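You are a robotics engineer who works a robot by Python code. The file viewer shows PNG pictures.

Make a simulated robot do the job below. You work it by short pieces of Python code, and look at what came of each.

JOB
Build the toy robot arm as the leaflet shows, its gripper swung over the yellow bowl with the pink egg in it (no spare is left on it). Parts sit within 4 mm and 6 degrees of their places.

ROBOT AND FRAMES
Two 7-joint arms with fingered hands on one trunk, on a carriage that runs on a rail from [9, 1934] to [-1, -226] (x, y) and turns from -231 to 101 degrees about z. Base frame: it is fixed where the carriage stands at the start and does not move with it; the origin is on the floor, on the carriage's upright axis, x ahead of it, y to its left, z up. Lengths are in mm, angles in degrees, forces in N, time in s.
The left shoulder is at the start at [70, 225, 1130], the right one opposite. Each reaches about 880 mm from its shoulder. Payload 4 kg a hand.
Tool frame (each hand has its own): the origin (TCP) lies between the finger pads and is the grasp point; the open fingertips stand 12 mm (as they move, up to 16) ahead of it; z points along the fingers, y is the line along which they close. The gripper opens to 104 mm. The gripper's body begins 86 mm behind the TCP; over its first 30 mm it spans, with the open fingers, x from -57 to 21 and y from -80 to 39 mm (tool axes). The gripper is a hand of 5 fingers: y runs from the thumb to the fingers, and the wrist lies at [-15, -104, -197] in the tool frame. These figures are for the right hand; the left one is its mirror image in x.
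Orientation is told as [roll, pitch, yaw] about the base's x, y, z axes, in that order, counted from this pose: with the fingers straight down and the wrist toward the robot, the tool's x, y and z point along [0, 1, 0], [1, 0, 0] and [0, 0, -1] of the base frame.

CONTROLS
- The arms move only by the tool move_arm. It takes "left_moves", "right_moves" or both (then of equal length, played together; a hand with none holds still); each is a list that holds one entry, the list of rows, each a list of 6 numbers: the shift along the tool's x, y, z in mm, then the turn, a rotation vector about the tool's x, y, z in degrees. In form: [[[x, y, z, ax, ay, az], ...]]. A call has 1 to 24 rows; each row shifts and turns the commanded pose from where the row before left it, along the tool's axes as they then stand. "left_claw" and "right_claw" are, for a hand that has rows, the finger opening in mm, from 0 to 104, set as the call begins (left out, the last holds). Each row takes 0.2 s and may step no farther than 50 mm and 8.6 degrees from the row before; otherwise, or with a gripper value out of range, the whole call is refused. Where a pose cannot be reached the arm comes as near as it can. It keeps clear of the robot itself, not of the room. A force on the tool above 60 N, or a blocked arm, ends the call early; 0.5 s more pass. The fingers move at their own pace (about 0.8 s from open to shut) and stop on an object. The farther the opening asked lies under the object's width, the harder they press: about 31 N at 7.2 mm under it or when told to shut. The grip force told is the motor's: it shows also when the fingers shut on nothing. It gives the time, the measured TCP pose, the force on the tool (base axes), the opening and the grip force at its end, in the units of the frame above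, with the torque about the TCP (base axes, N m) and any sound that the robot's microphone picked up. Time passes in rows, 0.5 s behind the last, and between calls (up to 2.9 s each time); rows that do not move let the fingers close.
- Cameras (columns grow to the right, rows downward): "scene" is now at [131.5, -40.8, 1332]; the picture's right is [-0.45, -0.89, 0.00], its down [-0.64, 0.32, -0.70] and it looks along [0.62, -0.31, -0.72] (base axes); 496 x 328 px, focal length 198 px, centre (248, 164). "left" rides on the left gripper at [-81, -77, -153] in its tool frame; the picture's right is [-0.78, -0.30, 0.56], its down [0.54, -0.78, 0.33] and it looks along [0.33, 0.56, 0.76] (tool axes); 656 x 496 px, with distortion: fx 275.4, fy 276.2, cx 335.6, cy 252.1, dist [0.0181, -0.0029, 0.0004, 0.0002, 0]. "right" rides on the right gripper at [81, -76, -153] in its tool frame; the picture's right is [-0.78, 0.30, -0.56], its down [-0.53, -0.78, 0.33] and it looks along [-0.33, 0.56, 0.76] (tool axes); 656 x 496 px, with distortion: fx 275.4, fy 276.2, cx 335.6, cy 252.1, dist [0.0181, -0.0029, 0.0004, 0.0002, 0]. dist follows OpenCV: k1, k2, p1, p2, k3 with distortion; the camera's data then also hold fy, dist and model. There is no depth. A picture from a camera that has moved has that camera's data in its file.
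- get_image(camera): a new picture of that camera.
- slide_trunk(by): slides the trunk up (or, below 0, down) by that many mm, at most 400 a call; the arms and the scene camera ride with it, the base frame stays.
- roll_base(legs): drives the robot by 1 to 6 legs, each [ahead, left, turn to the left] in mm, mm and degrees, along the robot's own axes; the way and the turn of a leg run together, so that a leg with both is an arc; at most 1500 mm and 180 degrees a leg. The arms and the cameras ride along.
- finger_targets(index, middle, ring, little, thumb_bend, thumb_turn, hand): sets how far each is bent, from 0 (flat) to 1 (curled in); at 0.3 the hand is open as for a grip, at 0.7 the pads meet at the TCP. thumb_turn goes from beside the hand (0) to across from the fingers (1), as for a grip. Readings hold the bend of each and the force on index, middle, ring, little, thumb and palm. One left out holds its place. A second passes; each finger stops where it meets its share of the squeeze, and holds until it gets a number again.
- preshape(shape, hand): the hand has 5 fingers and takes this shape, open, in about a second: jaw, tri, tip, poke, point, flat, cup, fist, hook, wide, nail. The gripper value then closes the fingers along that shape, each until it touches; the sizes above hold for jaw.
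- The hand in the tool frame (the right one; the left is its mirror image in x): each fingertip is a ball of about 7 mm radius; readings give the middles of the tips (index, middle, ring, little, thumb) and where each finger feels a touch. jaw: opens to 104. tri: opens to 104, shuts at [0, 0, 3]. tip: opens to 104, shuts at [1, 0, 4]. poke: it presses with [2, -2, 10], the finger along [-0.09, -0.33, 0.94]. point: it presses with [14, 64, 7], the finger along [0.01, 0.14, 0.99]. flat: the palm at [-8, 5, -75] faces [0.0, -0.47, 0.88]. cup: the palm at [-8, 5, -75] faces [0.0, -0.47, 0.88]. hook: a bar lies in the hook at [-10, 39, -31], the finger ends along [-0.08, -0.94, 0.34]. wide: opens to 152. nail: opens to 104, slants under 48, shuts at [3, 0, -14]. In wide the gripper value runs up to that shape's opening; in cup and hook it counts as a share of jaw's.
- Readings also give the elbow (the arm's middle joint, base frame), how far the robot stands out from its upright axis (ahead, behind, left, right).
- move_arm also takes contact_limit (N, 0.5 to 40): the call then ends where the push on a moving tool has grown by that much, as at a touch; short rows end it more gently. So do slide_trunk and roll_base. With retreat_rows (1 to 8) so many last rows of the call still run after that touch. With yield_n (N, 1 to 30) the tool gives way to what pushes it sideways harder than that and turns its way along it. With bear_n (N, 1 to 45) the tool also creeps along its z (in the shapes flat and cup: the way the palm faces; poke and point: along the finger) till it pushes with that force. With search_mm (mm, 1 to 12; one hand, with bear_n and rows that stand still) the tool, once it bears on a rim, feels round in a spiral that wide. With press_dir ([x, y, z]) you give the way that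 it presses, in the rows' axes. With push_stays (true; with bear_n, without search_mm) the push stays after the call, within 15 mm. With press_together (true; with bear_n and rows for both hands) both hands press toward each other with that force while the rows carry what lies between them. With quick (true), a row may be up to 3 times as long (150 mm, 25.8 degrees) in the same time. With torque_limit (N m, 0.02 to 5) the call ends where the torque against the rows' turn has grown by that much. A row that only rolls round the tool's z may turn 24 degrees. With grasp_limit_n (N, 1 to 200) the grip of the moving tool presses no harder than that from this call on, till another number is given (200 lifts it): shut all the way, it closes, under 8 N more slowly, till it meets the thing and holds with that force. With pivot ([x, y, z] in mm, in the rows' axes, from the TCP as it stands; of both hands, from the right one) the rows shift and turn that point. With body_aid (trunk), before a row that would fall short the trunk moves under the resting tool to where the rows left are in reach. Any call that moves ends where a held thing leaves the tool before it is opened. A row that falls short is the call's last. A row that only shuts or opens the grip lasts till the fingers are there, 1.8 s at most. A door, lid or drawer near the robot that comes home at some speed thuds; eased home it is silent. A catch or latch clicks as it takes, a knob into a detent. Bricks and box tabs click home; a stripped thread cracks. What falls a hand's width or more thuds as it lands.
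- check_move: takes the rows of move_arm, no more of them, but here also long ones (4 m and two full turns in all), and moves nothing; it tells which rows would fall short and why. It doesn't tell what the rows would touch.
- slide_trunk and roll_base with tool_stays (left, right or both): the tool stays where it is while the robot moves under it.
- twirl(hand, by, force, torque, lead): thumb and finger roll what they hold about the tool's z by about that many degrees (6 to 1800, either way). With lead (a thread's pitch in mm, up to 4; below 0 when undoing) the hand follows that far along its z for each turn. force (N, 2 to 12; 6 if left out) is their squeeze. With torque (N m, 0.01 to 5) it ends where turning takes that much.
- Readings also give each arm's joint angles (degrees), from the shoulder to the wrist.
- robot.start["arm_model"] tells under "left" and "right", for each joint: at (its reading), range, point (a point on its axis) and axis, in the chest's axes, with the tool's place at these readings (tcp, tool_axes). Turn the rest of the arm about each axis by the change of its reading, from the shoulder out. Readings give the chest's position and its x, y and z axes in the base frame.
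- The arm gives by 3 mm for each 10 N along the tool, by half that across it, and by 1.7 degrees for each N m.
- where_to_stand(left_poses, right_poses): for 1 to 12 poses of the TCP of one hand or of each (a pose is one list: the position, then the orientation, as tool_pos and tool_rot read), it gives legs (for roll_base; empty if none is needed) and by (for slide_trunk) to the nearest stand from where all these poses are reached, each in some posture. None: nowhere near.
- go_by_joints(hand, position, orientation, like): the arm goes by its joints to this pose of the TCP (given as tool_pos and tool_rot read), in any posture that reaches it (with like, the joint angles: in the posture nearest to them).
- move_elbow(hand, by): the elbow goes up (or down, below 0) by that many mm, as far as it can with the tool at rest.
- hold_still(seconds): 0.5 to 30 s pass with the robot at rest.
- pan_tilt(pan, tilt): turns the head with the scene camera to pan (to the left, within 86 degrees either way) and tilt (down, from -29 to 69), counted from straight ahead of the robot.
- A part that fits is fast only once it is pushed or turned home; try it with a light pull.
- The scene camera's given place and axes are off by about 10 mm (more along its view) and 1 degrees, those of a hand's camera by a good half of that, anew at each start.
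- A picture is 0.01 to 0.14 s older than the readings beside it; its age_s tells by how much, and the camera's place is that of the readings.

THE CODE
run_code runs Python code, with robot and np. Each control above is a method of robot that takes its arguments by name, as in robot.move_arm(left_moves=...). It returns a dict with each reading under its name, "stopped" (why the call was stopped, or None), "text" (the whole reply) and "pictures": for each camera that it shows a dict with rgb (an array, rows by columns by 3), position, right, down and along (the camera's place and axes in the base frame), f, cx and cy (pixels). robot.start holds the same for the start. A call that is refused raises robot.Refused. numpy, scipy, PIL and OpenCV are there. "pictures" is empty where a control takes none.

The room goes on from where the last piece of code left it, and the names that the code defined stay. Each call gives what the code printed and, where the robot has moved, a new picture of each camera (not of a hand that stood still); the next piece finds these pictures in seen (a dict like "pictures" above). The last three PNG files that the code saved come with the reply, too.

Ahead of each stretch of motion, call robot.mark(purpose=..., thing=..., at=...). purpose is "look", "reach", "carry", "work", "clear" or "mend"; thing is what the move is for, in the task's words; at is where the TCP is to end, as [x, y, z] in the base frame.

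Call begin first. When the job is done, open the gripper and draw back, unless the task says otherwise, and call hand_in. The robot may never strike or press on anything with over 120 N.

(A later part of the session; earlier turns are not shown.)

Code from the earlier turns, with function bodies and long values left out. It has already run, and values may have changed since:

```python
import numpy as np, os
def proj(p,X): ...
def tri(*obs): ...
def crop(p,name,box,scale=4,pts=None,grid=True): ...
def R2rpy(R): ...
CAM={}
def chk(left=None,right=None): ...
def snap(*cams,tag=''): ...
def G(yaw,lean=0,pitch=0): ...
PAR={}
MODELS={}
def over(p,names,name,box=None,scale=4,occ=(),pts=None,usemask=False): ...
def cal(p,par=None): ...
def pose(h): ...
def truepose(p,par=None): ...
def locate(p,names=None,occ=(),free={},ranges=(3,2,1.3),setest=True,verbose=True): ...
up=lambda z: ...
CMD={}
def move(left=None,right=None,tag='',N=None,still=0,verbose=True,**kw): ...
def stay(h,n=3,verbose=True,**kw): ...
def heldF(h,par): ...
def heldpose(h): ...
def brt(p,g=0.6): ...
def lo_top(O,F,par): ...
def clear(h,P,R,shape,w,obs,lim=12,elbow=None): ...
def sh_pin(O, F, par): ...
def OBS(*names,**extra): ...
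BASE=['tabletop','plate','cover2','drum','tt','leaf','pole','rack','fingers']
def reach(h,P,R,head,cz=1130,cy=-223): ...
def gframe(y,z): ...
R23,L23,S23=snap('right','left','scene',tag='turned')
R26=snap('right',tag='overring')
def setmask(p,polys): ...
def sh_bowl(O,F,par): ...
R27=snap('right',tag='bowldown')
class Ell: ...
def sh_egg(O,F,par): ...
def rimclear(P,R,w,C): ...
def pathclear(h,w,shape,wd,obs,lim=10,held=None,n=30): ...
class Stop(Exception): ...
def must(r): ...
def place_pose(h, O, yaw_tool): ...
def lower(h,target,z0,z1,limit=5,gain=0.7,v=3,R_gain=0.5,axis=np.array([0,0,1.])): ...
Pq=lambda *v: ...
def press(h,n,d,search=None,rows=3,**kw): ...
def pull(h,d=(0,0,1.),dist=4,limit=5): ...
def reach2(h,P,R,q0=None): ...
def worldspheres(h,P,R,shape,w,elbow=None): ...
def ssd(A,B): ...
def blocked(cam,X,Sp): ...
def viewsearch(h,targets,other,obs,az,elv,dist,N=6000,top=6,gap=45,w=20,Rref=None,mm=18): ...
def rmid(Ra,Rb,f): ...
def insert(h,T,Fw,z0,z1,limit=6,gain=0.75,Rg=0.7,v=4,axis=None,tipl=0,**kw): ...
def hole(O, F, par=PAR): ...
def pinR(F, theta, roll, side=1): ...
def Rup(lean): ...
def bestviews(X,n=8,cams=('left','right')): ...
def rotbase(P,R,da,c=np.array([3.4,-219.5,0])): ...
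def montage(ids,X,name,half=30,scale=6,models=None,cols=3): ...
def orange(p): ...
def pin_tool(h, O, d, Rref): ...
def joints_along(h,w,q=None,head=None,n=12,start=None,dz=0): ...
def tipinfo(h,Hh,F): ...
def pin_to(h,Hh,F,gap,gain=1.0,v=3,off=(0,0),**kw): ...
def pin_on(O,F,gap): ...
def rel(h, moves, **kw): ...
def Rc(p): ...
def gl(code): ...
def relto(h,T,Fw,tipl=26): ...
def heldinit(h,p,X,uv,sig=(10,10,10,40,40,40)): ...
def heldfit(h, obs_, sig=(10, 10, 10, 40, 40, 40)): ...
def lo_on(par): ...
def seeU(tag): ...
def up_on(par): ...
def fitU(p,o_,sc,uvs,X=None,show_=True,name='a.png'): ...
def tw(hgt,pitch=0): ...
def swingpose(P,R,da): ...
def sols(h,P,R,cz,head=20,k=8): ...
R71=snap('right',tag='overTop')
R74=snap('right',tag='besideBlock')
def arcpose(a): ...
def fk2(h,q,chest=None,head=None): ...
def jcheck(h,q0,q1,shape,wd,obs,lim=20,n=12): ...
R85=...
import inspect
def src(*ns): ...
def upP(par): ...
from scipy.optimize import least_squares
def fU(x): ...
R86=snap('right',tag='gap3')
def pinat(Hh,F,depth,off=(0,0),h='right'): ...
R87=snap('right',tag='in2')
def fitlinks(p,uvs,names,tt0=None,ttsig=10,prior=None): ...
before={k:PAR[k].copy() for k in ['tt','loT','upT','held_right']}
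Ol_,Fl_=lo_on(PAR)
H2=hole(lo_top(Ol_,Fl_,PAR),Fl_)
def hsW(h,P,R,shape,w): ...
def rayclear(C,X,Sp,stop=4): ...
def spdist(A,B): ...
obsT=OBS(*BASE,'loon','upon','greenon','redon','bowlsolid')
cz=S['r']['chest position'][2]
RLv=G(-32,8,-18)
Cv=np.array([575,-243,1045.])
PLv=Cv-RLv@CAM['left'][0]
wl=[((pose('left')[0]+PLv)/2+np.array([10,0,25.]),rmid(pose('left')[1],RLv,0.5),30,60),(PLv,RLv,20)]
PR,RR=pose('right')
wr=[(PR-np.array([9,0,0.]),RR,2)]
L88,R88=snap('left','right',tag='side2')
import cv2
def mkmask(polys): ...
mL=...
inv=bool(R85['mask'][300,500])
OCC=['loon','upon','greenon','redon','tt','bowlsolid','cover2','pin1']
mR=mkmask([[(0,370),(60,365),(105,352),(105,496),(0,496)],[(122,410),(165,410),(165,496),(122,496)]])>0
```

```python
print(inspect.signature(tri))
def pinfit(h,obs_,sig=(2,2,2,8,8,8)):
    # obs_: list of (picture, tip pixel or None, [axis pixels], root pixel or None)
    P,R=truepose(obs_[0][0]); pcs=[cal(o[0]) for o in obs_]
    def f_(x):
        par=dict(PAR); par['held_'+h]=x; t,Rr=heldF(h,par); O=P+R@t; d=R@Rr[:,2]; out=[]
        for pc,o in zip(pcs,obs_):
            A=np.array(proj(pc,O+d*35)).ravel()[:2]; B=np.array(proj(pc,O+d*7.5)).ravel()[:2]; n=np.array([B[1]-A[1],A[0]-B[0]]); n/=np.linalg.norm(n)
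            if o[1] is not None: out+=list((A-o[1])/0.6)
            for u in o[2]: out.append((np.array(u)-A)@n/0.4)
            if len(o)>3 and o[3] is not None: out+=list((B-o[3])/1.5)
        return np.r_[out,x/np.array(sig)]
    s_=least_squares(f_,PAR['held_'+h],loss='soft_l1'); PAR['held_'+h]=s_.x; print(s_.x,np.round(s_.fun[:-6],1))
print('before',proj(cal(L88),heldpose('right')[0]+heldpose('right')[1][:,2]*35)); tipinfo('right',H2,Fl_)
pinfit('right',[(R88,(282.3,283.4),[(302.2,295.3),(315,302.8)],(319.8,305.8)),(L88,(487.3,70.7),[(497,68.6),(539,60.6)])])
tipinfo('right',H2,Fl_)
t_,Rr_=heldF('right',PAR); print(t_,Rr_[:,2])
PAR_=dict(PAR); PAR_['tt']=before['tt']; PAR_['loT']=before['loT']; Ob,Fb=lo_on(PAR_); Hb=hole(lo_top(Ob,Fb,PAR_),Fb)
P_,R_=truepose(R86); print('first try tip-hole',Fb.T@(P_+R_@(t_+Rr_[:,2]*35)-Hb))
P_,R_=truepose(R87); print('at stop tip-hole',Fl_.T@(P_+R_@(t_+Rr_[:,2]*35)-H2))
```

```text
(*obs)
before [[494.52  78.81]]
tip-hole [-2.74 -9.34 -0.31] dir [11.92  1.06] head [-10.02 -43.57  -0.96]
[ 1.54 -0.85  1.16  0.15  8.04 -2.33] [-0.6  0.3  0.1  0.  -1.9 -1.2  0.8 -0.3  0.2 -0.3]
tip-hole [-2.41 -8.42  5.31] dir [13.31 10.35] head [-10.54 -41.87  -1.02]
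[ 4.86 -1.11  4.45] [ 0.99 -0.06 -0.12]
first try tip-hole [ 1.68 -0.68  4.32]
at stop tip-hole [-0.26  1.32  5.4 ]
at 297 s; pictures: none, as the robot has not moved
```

```python
obsT=OBS(*BASE,'loon','upon','greenon','redon','bowlsolid')
PL,RL=pose('left'); SL=hsW('left',PL,RL,'tri',50)
for dep in (-4,6,10,13,16,20):
    P,R=pinat(H2,Fl_,dep); print(dep,np.round(P),np.round(R2rpy(R)),clear('right',P,R,'tip',14,obsT,14),round(spdist(hsW('right',P,R,'tip',14),SL)),reach('right',P,R,20,cz)[:2])
P,R=pinat(H2,Fl_,-4)
joints_along('right',[(P,R,3)],n=3)
```

```text
-4 [ 654. -374.  960.] [-11.  39. -85.] [] 118 (np.float64(31.34784167976683), np.float64(541.0620135800555))
6 [ 663. -372.  960.] [-11.  39. -85.] [] 112 (np.float64(31.960690853158567), np.float64(550.8426404345065))
10 [ 667. -372.  960.] [-11.  39. -85.] [(11.7, 'index', 'upon')] 111 (np.float64(32.1907111921314), np.float64(554.7570813549664))
13 [ 670. -371.  960.] [-11.  39. -85.] [(8.7, 'index', 'upon'), (13.6, 'thumb', 'upon')] 109 (np.float64(32.357788360246275), np.float64(557.693708865312))
16 [ 673. -371.  960.] [-11.  39. -85.] [(5.8, 'index', 'upon'), (10.6, 'thumb', 'upon')] 108 (np.float64(32.28154331001187), np.float64(560.6310074393085))
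20 [ 677. -370.  960.] [-11.  39. -85.] [(1.8, 'index', 'upon'), (6.6, 'thumb', 'upon'), (10.5, 'thumb', 'loon'), (12.1, 'index', 'loon')] 106 (np.float64(32.11513296900445), np.float64(564.5484313104021))
[ 649. -367.  959.] [  51.   54.  -41.   87.   71. -103.  128.] [ 394. -603. 1109.] 505
[ 652. -371.  960.] [  55.   53.  -44.   82.   73. -106.  121.] [ 404. -594. 1116.] 524
[ 654. -374.  960.] [  58.   52.  -47.   77.   74. -108.  115.] [ 414. -584. 1123.] 543
at 297 s; pictures: none, as the robot has not moved
```

```python
robot.mark(purpose='carry',thing='pin 2',at=[float(x) for x in pinat(H2,Fl_,16)[0]])
must(move(right=[(*pinat(H2,Fl_,-3.5),3)],still=1))
L89,R89=snap('left','right',tag='gap3b'); R89['mask']=R88['mask']; L89['mask']=L88['mask']
locate(L89,['plate','leaf','cover2','drum'],occ=OCC,ranges=(5,3,2,1.3))
locate(R89,['plate','leaf','cover2','drum'],occ=OCC,ranges=(6,4,3,2,1.3))
tipinfo('right',H2,Fl_)
def pinmodel(par): O,F=heldpose('right'); return sh_pin(O,F,par)
MODELS['pinw']=pinmodel
over(brt(L89,0.5),['loon','pinw'],'b.png',box=(425,15,585,145),scale=8,occ=['loon'])
over(brt(R89,0.6),['held_right','upon'],'c.png',box=(245,250,365,340),scale=10,occ=[])
```

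```text
t 299.8 stopped: None chest [-1.3, -221.8, 1226.5] [-3.5, -222.8, 19.9]
right [654.4, -374.0, 960.2] [-11.2, 39.7, -84.2] F [0.7, 0.4, 1.1] M [0.01, 0.01, 0.01] w 12.4 gf 11.8 tip ff [11.5, 0.0, 0.0, 0.0, 11.4, 0.0] 
   q [60.4, 52.4, -50.5, 76.6, 75.7, -106.6, 114.9] el [414.6, -584.9, 1126.5]
rms [(124, 457, 0.34)]
  i_124 [ 0.67 -0.74 -0.1  -0.03 -0.06 -0.04] +- [0.19 0.19 0.08 0.04 0.03 0.02]
  tool [ 728.7  -223.09  936.09] [  8.35 -17.88 -34.47] | minus est [ 0.02 -0.03 -0.05] | minus reading [-1.1  -1.19  1.19]
rms [(125, 359, 0.4)]
  i_125 [ 0.61  0.53  0.84 -0.1   0.02  0.04] +- [0.29 0.27 0.14 0.04 0.05 0.03]
  tool [ 653.79 -374.64  959.93] [-11.24  39.57 -84.35] | minus est [-0.44 -0.47 -0.37] | minus reading [-0.61 -0.64 -0.27]
tip-hole [ 0.15 -3.89 -0.38] dir [-0.18  0.08] head [  0.27 -38.89  -0.43]
at 300 s; pictures: scene, right, b.png, c.png
```

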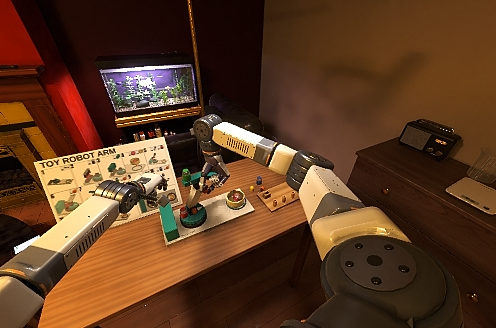

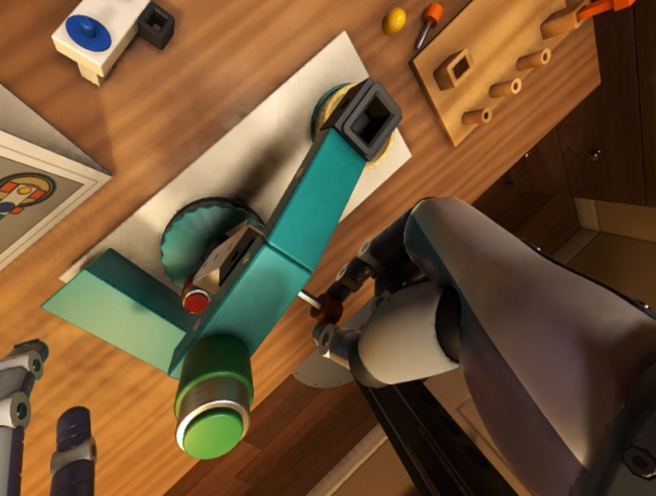

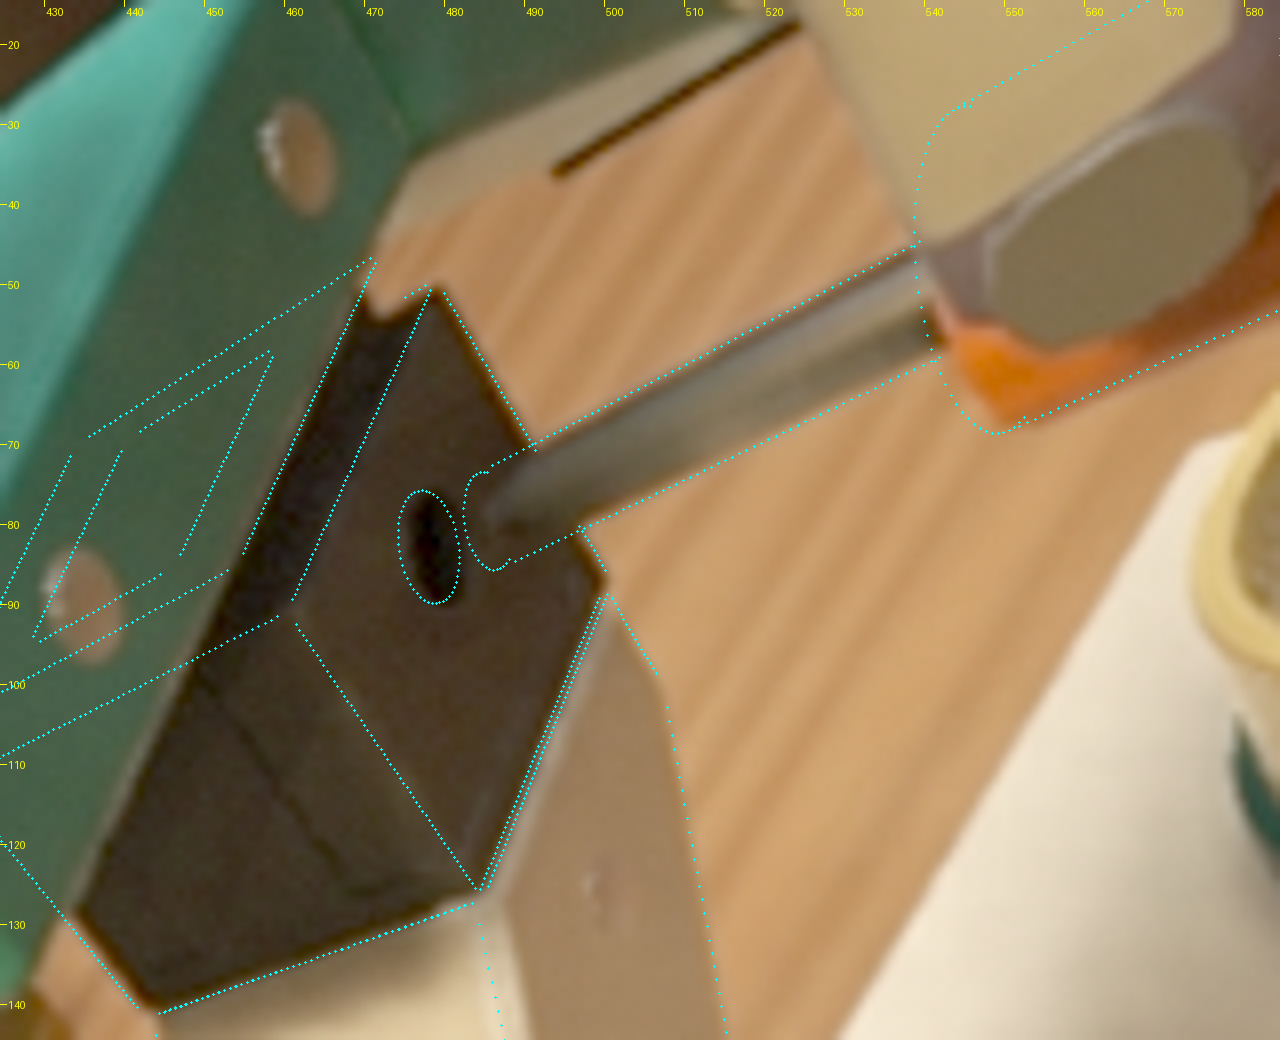

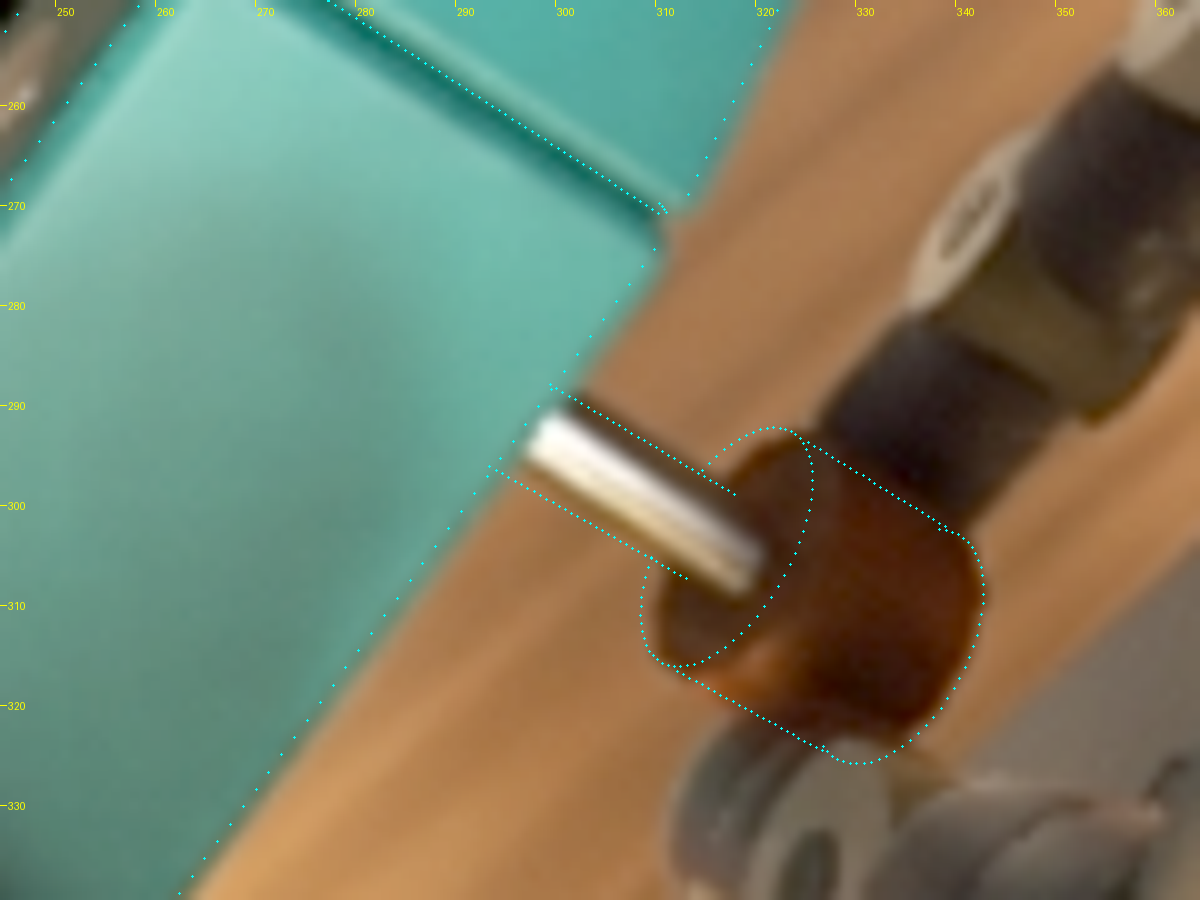

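```python
robot.mark(purpose='work',thing='pin 2',at=[float(x) for x in pinat(H2,Fl_,17)[0]])
r=move(right=[(*pinat(H2,Fl_,17,(0,-0.3)),1.5)],contact_limit=2.0)
L90,R90=snap('left','right',tag='in2b'); R90['mask']=R88['mask']; L90['mask']=L88['mask']
locate(L90,['plate','leaf','cover2','drum'],occ=OCC,ranges=(5,3,2,1.3))
locate(R90,['plate','leaf','cover2','drum'],occ=OCC,ranges=(6,4,3,2,1.3))
tipinfo('right',H2,Fl_)
over(brt(L90,0.5),['loon','pinw','upon'],'b.png',box=(425,15,585,145),scale=8,occ=['loon','upon'])
over(brt(R90,0.8),['held_right','upon','greenon'],'c.png',box=(160,60,460,480),scale=2.5,occ=['upon'])
```

```text
(off target by [0.46 1.79 1.69] 0.4 )
t 303.1 stopped: None chest [-1.2, -221.7, 1226.5] [-3.5, -222.8, 19.9]
right [674.7, -368.6, 961.3] [-11.2, 39.7, -84.2] F [-0.9, 0.7, -0.2] M [0.02, 0.02, 0.04] w 13.3 gf 12.1 tip ff [10.9, 0.0, 0.1, 0.0, 11.2, 0.0] 
   q [62.9, 49.1, -51.2, 70.3, 73.7, -106.7, 111.9] el [427.7, -569.3, 1133.3]
rms [(126, 461, 0.33)]
  i_126 [ 0.66 -0.8   0.01 -0.04 -0.05 -0.04] +- [0.19 0.19 0.08 0.04 0.03 0.02]
  tool [ 728.8  -223.17  936.05] [  8.35 -17.87 -34.47] | minus est [ 0.1  -0.08 -0.05] | minus reading [-1.   -1.27  1.15]
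rms [(127, 375, 0.36)]
  i_127 [ 0.77  0.86  0.62 -0.05  0.06  0.06] +- [0.28 0.25 0.14 0.04 0.05 0.03]
  tool [ 674.06 -370.23  959.78] [-11.17  39.6  -84.39] | minus est [-0.64 -1.63 -1.52] | minus reading [-0.64 -1.63 -1.52]
tip-hole [-0.27 16.85 -0.03] dir [-0.1   0.15] head [ -0.2  -18.15  -0.12]
at 303 s; pictures: scene, right, b.png, c.png
```

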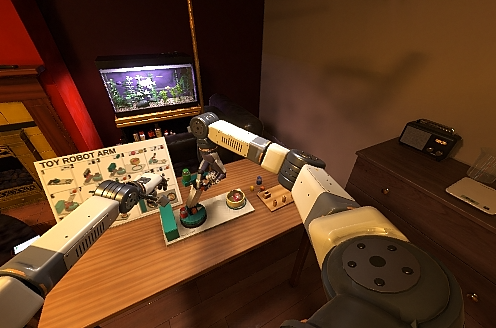

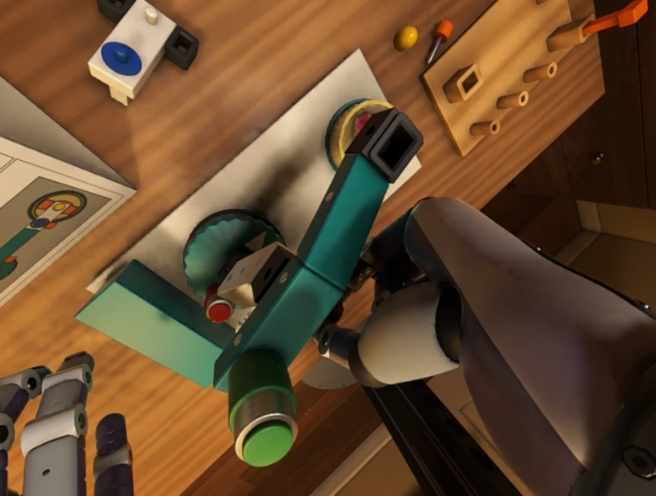

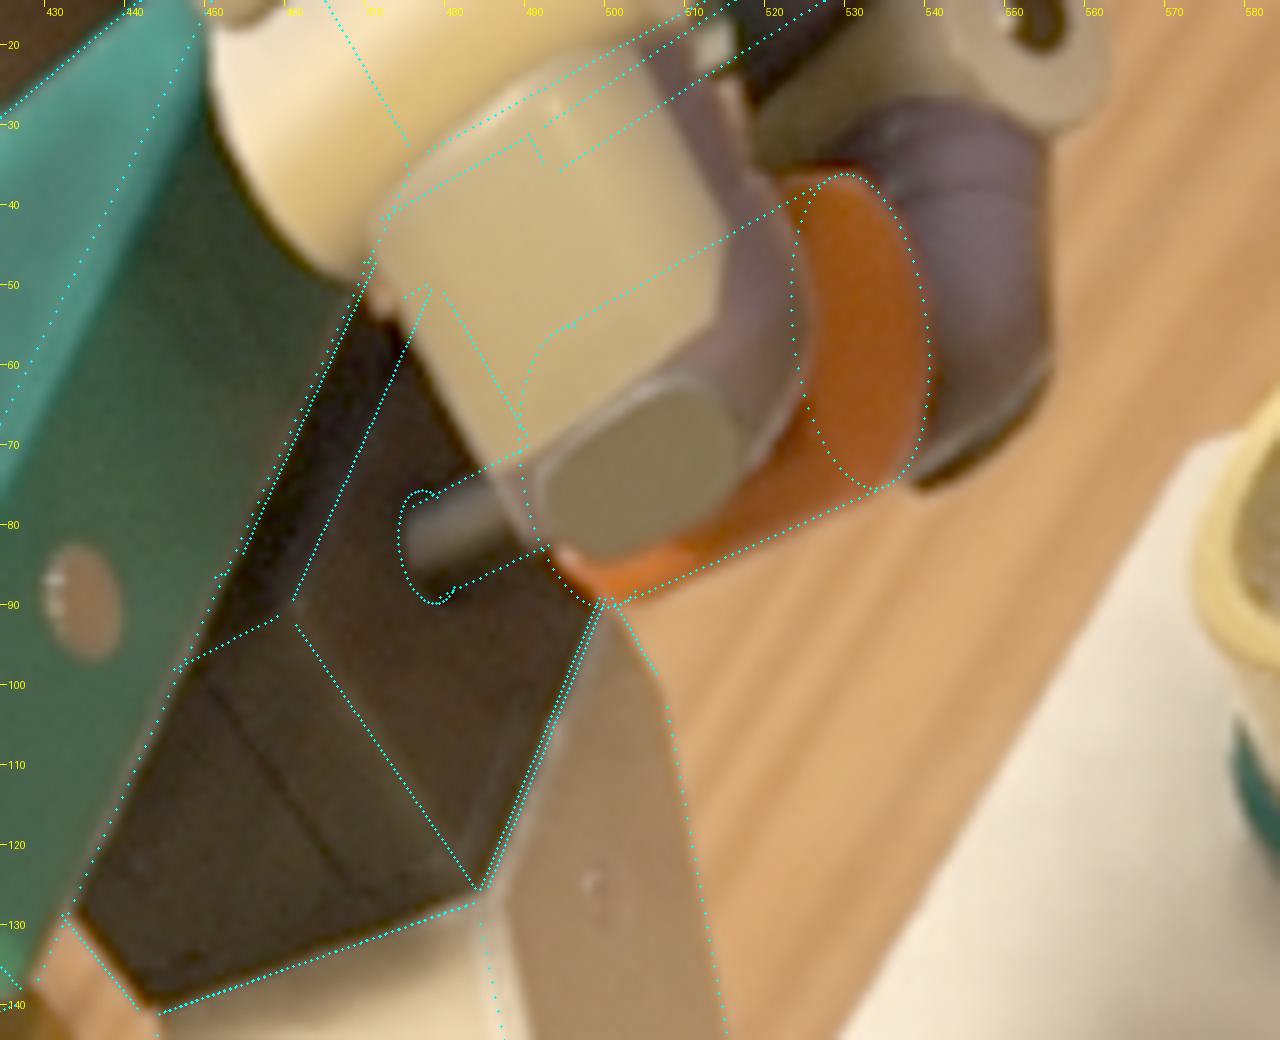

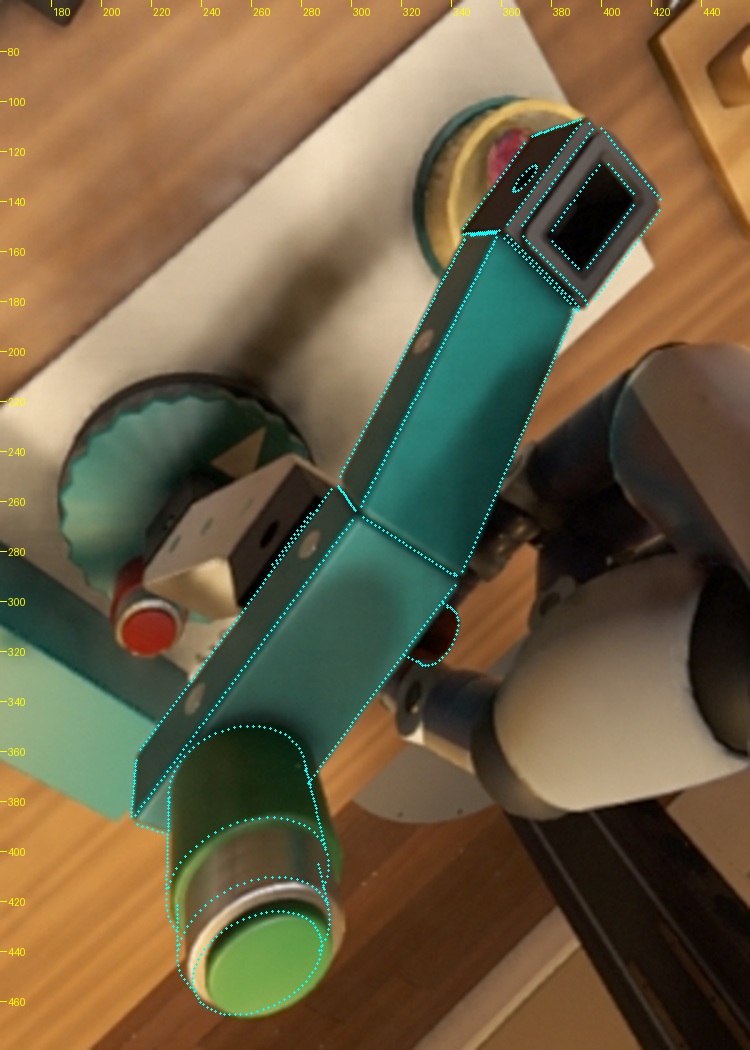

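```python
Rp=pinR(Fl_,72,42,1); gt=np.array([0.5,0,3.5])
def tipsat(Hh,F,Y,R): return Hh+F[:,1]*Y-R@gt
P,R=pose('right')
w=[(P-Fl_[:,1]*6,rmid(R,Rp,0.15),3,4),(tipsat(H2,Fl_,-39,Rp),Rp,5)]
pathclear('right',w,'tip',27,obsT,8)
print(clear('right',tipsat(H2,Fl_,-21,Rp),Rp,'tip',0,obsT,14), reach('right',tipsat(H2,Fl_,-21,Rp),Rp,20,cz)[:3])
robot.mark(purpose='work',thing='pin 2: push the head home',at=[float(x) for x in tipsat(H2,Fl_,-21.5,Rp)])
stay('right',2,right_claw=27)
must(move(right=w))
L91=snap('left',tag='rel2'); L91['mask']=L88['mask']; locate(L91,['plate','leaf','cover2','drum'],occ=OCC,ranges=(5,3,2,1.3))
MODELS['pin2']=lambda par: pin_on(lo_top(*lo_on(par),par),lo_on(par)[1],PAR['pin2'][0]); PAR['pin2']=np.array([10.6])
over(brt(L91,0.5),['loon','pin2','upon'],'b.png',box=(425,0,625,145),scale=6,occ=['loon','upon'])
```

```text
path: [(6.0, ('index', 'upon'), 0)]
[(13.4, 'index', 'loon'), (13.5, 'thumb', 'loon')] (np.float64(34.24540970158586), np.float64(474.4383397942745), array([ 63.06,  66.1 , -64.83,  95.29,  75.06, -78.29, 137.75]))
t 304.9 stopped: None chest [-1.2, -221.8, 1226.5] [-3.5, -222.8, 19.9]
right [674.8, -368.6, 961.2] [-11.1, 39.7, -84.2] F [-0.4, 0.2, -0.3] M [-0.01, 0.02, -0.01] w 25.8 gf 0.0 tip ff [0.0, 0.1, 0.0, 0.1, 0.1, 0.0] 
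   q [62.9, 49.1, -51.2, 70.3, 73.6, -106.7, 112.0] el [424.9, -568.9, 1130.9]
   tips [[-0.2, 21.4, 4.0], [-9.2, -3.7, -48.2], [0.1, -22.2, 3.2]]
t 308.7 stopped: None chest [-1.3, -221.8, 1226.5] [-3.5, -222.7, 19.9]
right [657.1, -370.8, 960.2] [16.5, 42.7, -80.1] F [0.7, -0.4, -0.3] M [-0.01, 0.01, 0.0] w 25.5 gf 0.0 tip ff [0.0, 0.0, 0.0, 0.1, 0.1, 0.0] 
   q [46.7, 64.0, -43.9, 99.2, 69.2, -85.0, 137.1] el [363.4, -650.5, 1125.5]
rms [(128, 461, 0.33)]
  i_128 [ 0.77 -0.76  0.17 -0.04 -0.06 -0.04] +- [0.19 0.19 0.08 0.04 0.03 0.02]
  tool [ 728.79 -223.23  935.98] [  8.34 -17.88 -34.48] | minus est [-0.01 -0.06 -0.07] | minus reading [-1.01 -1.33  0.98]
at 309 s; pictures: scene, right, b.png
```

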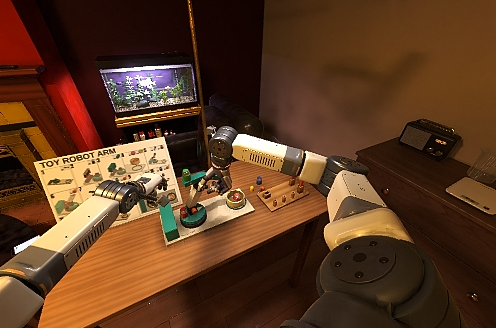

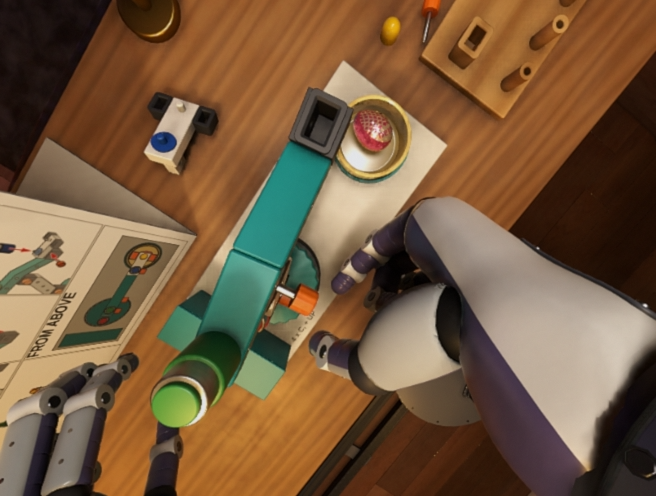

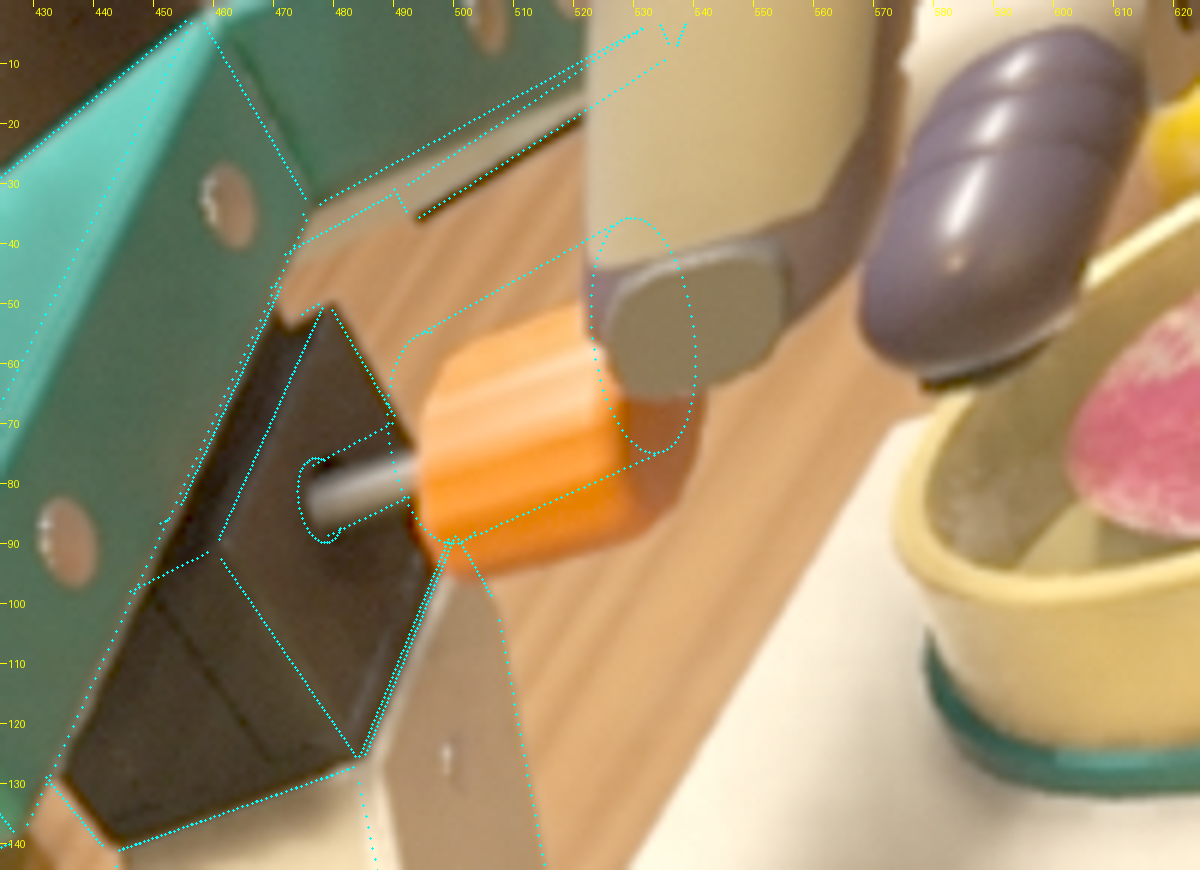

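```python
w=[(tipsat(H2,Fl_,-36,Rp)-up(3.5),Rp,1.2,0),(tipsat(H2,Fl_,-33,Rp)-up(3.5),Rp,1.5,0),(tipsat(H2,Fl_,-26,Rp)-up(0.8),Rp,1.3,0),(tipsat(H2,Fl_,-22,Rp)-up(0.5),Rp,1.3)]
r=move(right=w,right_claw=0,contact_limit=2.2)
print(r['right_fingertips'][0],r['right_fingertips'][4])
L92,R92=snap('left','right',tag='push2'); L92['mask']=L88['mask']; R92['mask']=R88['mask']; locate(L92,['plate','leaf','cover2','drum'],occ=OCC,ranges=(5,3,2,1.3))
locate(R92,['plate','leaf','cover2','drum'],occ=OCC,ranges=(6,4,3,2,1.3))
PAR['pin2']=np.array([0.0])
over(brt(L92,0.5),['loon','pin2','upon'],'b.png',box=(425,0,625,145),scale=6,occ=['loon','upon'])
over(brt(R92,0.8),['pin2','upon','greenon'],'c.png',box=(140,60,440,450),scale=3,occ=['upon'])
print(Fl_.T@(pose('right')[0]+pose('right')[1]@gt-H2))
```

```text
t 312.8 stopped: None chest [-1.3, -221.8, 1226.5] [-3.5, -222.8, 19.9]
right [671.9, -368.4, 958.0] [16.5, 42.7, -80.0] F [-0.6, -0.5, 0.4] M [-0.02, 0.0, -0.01] w 0.0 gf 11.9 tip ff [0.0, 0.0, 0.0, 0.0, 0.0, 0.0] 
   q [48.3, 61.6, -44.2, 95.3, 68.3, -85.6, 135.0] el [372.4, -638.4, 1121.2]
[1.6, 2.6, 4.0] [0.2, -5.5, 3.2]
rms [(129, 464, 0.32)]
  i_129 [ 0.86 -0.74  0.15 -0.04 -0.08 -0.03] +- [0.18 0.18 0.07 0.03 0.03 0.02]
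  tool [ 728.76 -223.26  935.97] [  8.38 -17.88 -34.47] | minus est [-0.03 -0.04 -0.01] | minus reading [-1.04 -1.36  0.97]
rms [(130, 331, 0.29)]
  i_130 [0.65 1.28 0.84 0.02 0.04 0.02] +- [0.3  0.27 0.13 0.04 0.05 0.03]
  tool [ 672.13 -370.16  957.92] [ 16.38  42.57 -80.14] | minus est [-0.26 -1.42 -0.36] | minus reading [ 0.23 -1.76 -0.08]
[  1.07 -22.78  -1.06]
at 313 s; pictures: scene, right, b.png, c.png
```

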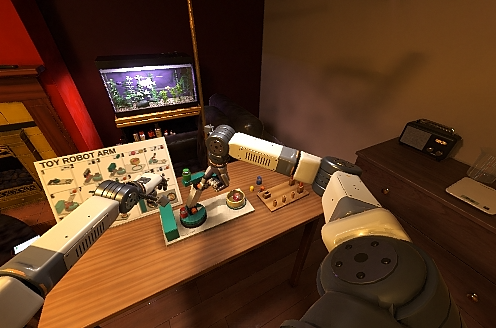

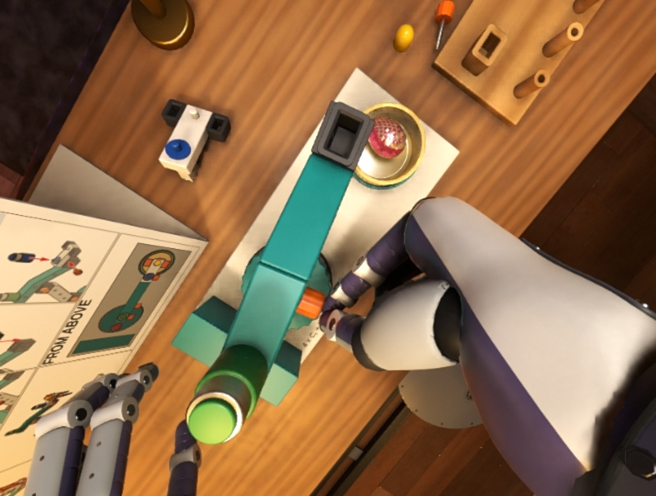

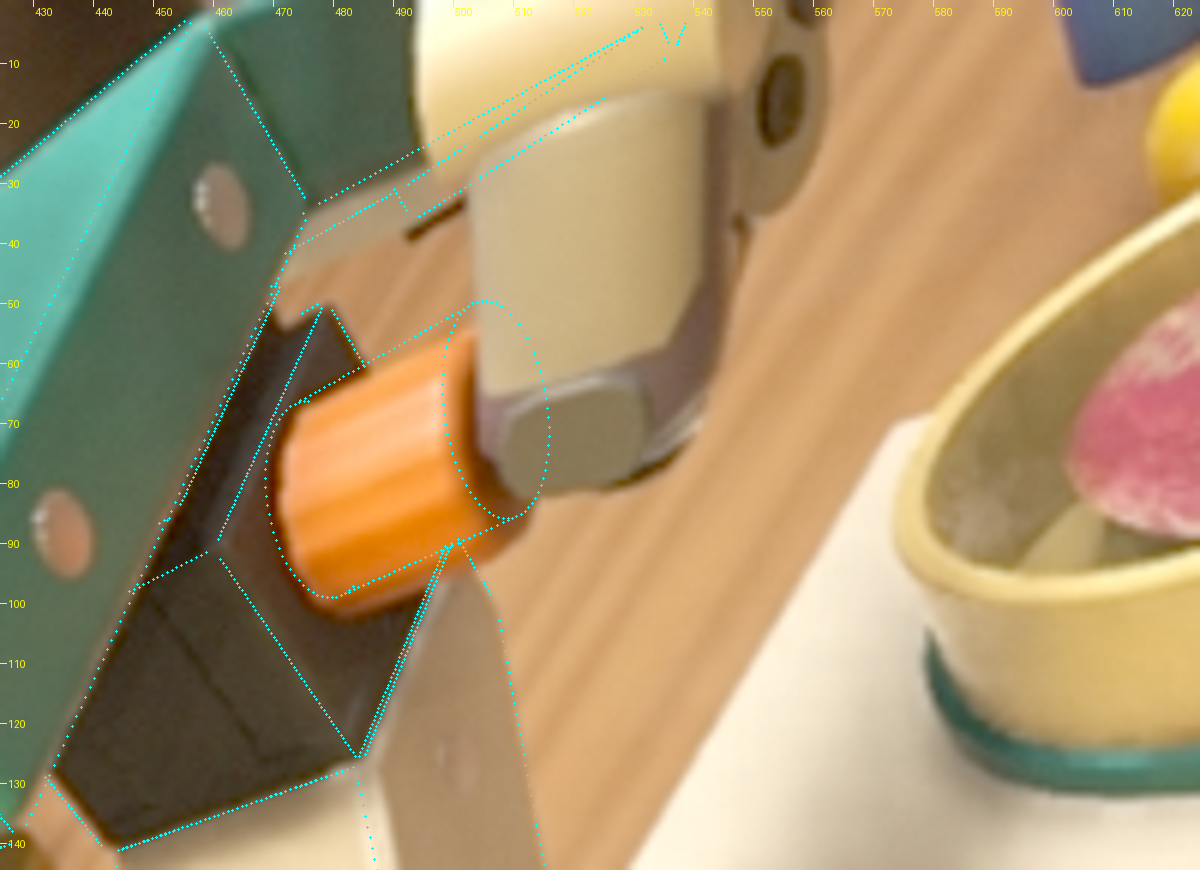

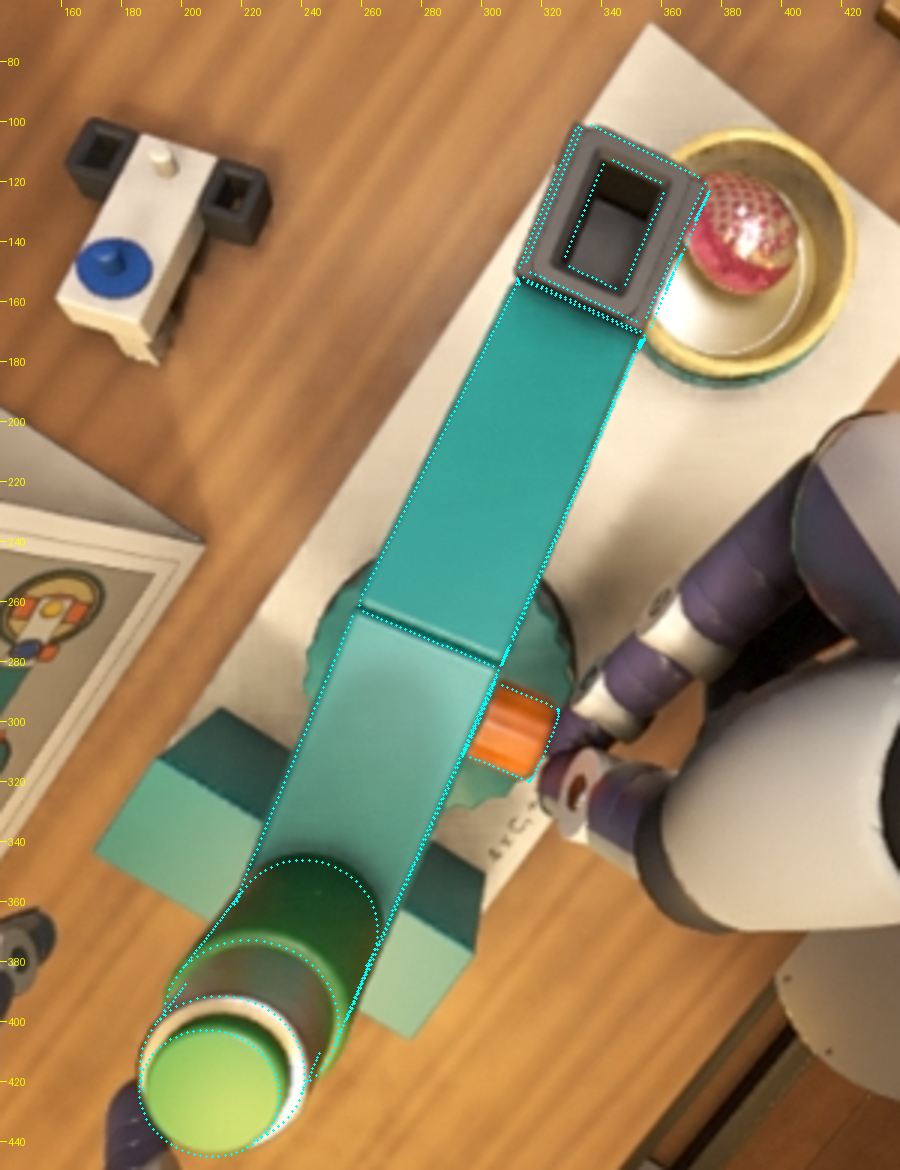

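```python
r=move(right=[(tipsat(H2,Fl_,-20.3,Rp)-up(0.3),Rp,0.8)],contact_limit=2.0)
L93,R93=snap('left','right',tag='push2b'); L93['mask']=L88['mask']; R93['mask']=R88['mask']; locate(L93,['plate','leaf','cover2','drum'],occ=OCC,ranges=(5,3,2,1.3))
locate(R93,['plate','leaf','cover2','drum'],occ=OCC,ranges=(6,4,3,2,1.3))
over(brt(L93,0.5),['loon','pin2','upon'],'b.png',box=(425,0,565,145),scale=7,occ=['loon','upon'])
over(brt(R93,0.8),['pin2','upon','greenon'],'c.png',box=(270,250,370,350),scale=8,occ=['upon'])
print(Fl_.T@(pose('right')[0]+pose('right')[1]@gt-H2))
```

```text
>> ["stopped in row 5 (right hand): the force on the tool changed by as much as was asked; the commanded pose now lies on the row's line, as far along as the tool got"]
  (off target by [-1.09  0.73  1.06] 0.3 )
t 314.3 stopped: stopped in row 5 (right hand): the force on the tool changed by as much as was asked; the commanded pose now lies on the row's line, as far along as the tool got chest [-1.6, -221.9, 1226.5] [-3.5, -222.7, 19.9]
right [673.3, -367.9, 959.7] [16.5, 42.7, -80.0] F [-2.8, -0.4, 0.2] M [0.01, -0.02, 0.03] w 0.0 gf 12.3 tip ff [0.0, 0.0, 0.0, 0.0, 0.0, 0.1] 
   q [48.6, 61.2, -44.2, 94.9, 68.2, -85.8, 134.9] el [371.5, -634.5, 1117.8]
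rms [(131, 468, 0.32)]
  i_131 [ 0.86 -0.84  0.08 -0.05 -0.08 -0.02] +- [0.18 0.18 0.08 0.03 0.03 0.02]
  tool [ 728.55 -223.4   936.19] [  8.4  -17.88 -34.47] | minus est [-0.21 -0.14  0.22] | minus reading [-1.05 -1.4   0.99]
rms [(132, 328, 0.25)]
  i_132 [1.02 0.36 0.42 0.09 0.17 0.04] +- [0.3  0.25 0.13 0.04 0.05 0.03]
  tool [ 673.54 -368.65  958.05] [ 16.53  42.5  -80.07] | minus est [ 0.24 -0.75 -1.65] | minus reading [ 0.24 -0.75 -1.65]
[ -0.14 -21.12  -0.9 ]
at 314 s; pictures: scene, b.png, c.png
```

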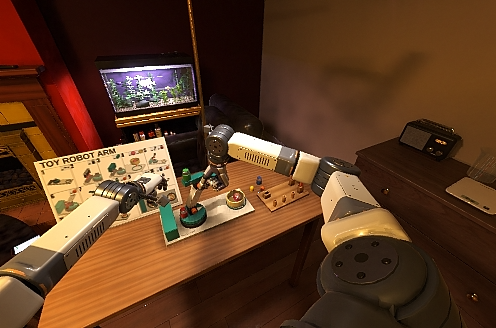

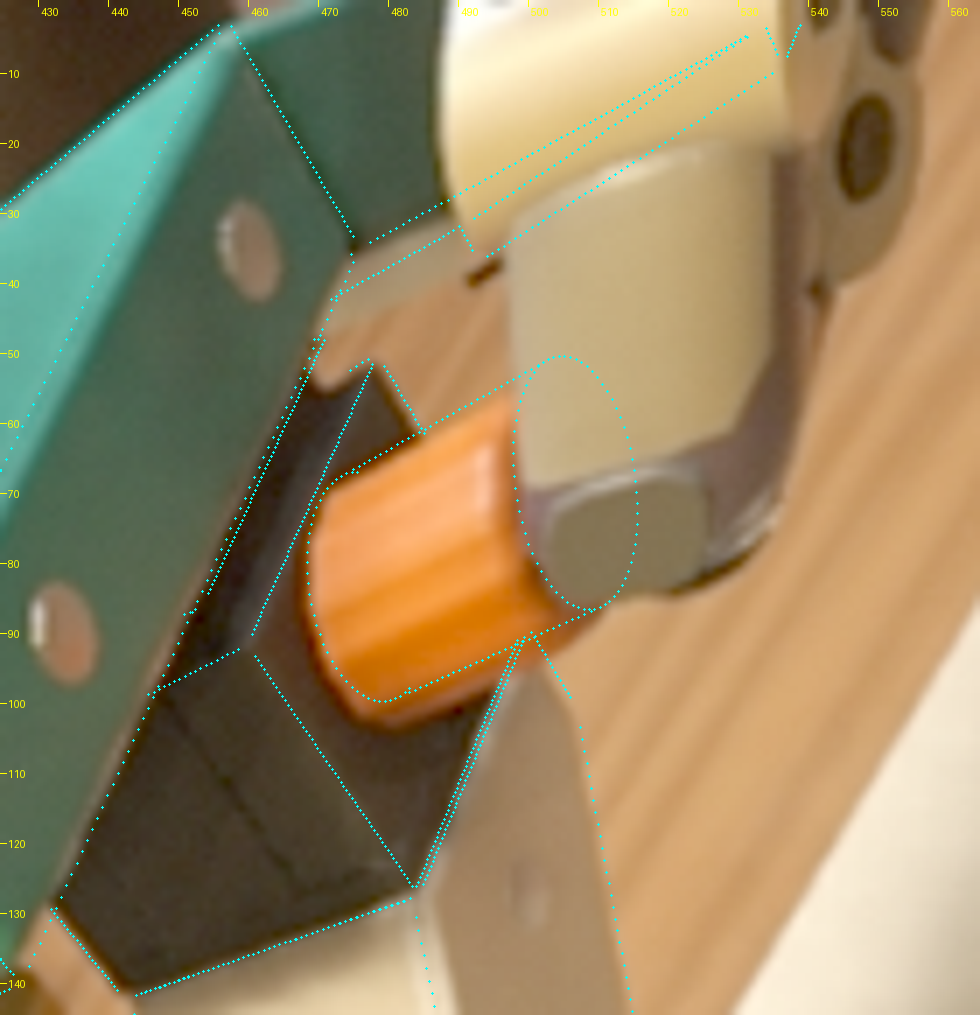

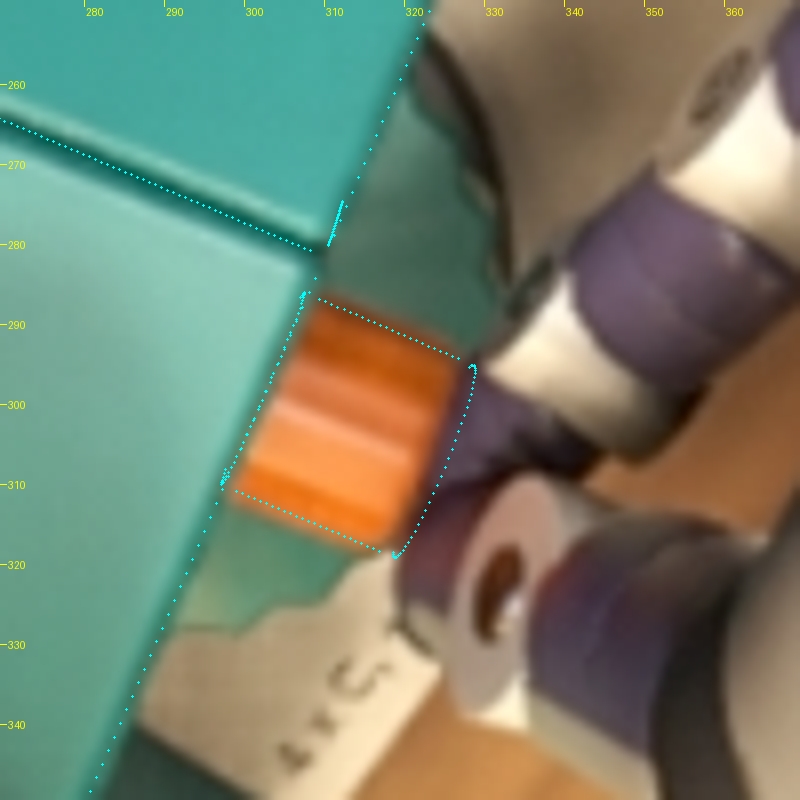

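```python
PAR['pin']=np.array([8.3,14.2,2.9,27.9])
XW=np.array([885,-395,810.])
print(bestviews(XW))
for p in (R85,R86,R89,R90,R93,L88,R71,R74): print(p['id'],end=' ')
montage([R85['id'],R90['id'],R93['id'],L88['id'],R71['id'],R74['id']],XW,'a.png',half=60,scale=4,cols=3)
montage([R23['id'],R26['id'],R27['id'],R89['id'],R86['id'],R88['id']],XW,'b.png',half=60,scale=4,cols=3)
```

```text
[(210, 325, 125, 'right', 'gap3b', [107, 11]), (219, 318, 127, 'right', 'in2b', [137, 36]), (232, 301, 45, 'right', 'bowldown', [159, 106]), (242, 361, 117, 'right', 'prepin2', [88, 65]), (244, 307, 44, 'right', 'overring', [164, 126]), (244, 321, 56, 'right', 'onpeg', [282, 486]), (245, 322, 54, 'right', 'overpeg', [280, 484]), (250, 354, 119, 'right', 'gap3', [111, 83])]
117 119 125 127 132 122 102 105
at 314 s; pictures: a.png, b.png
```

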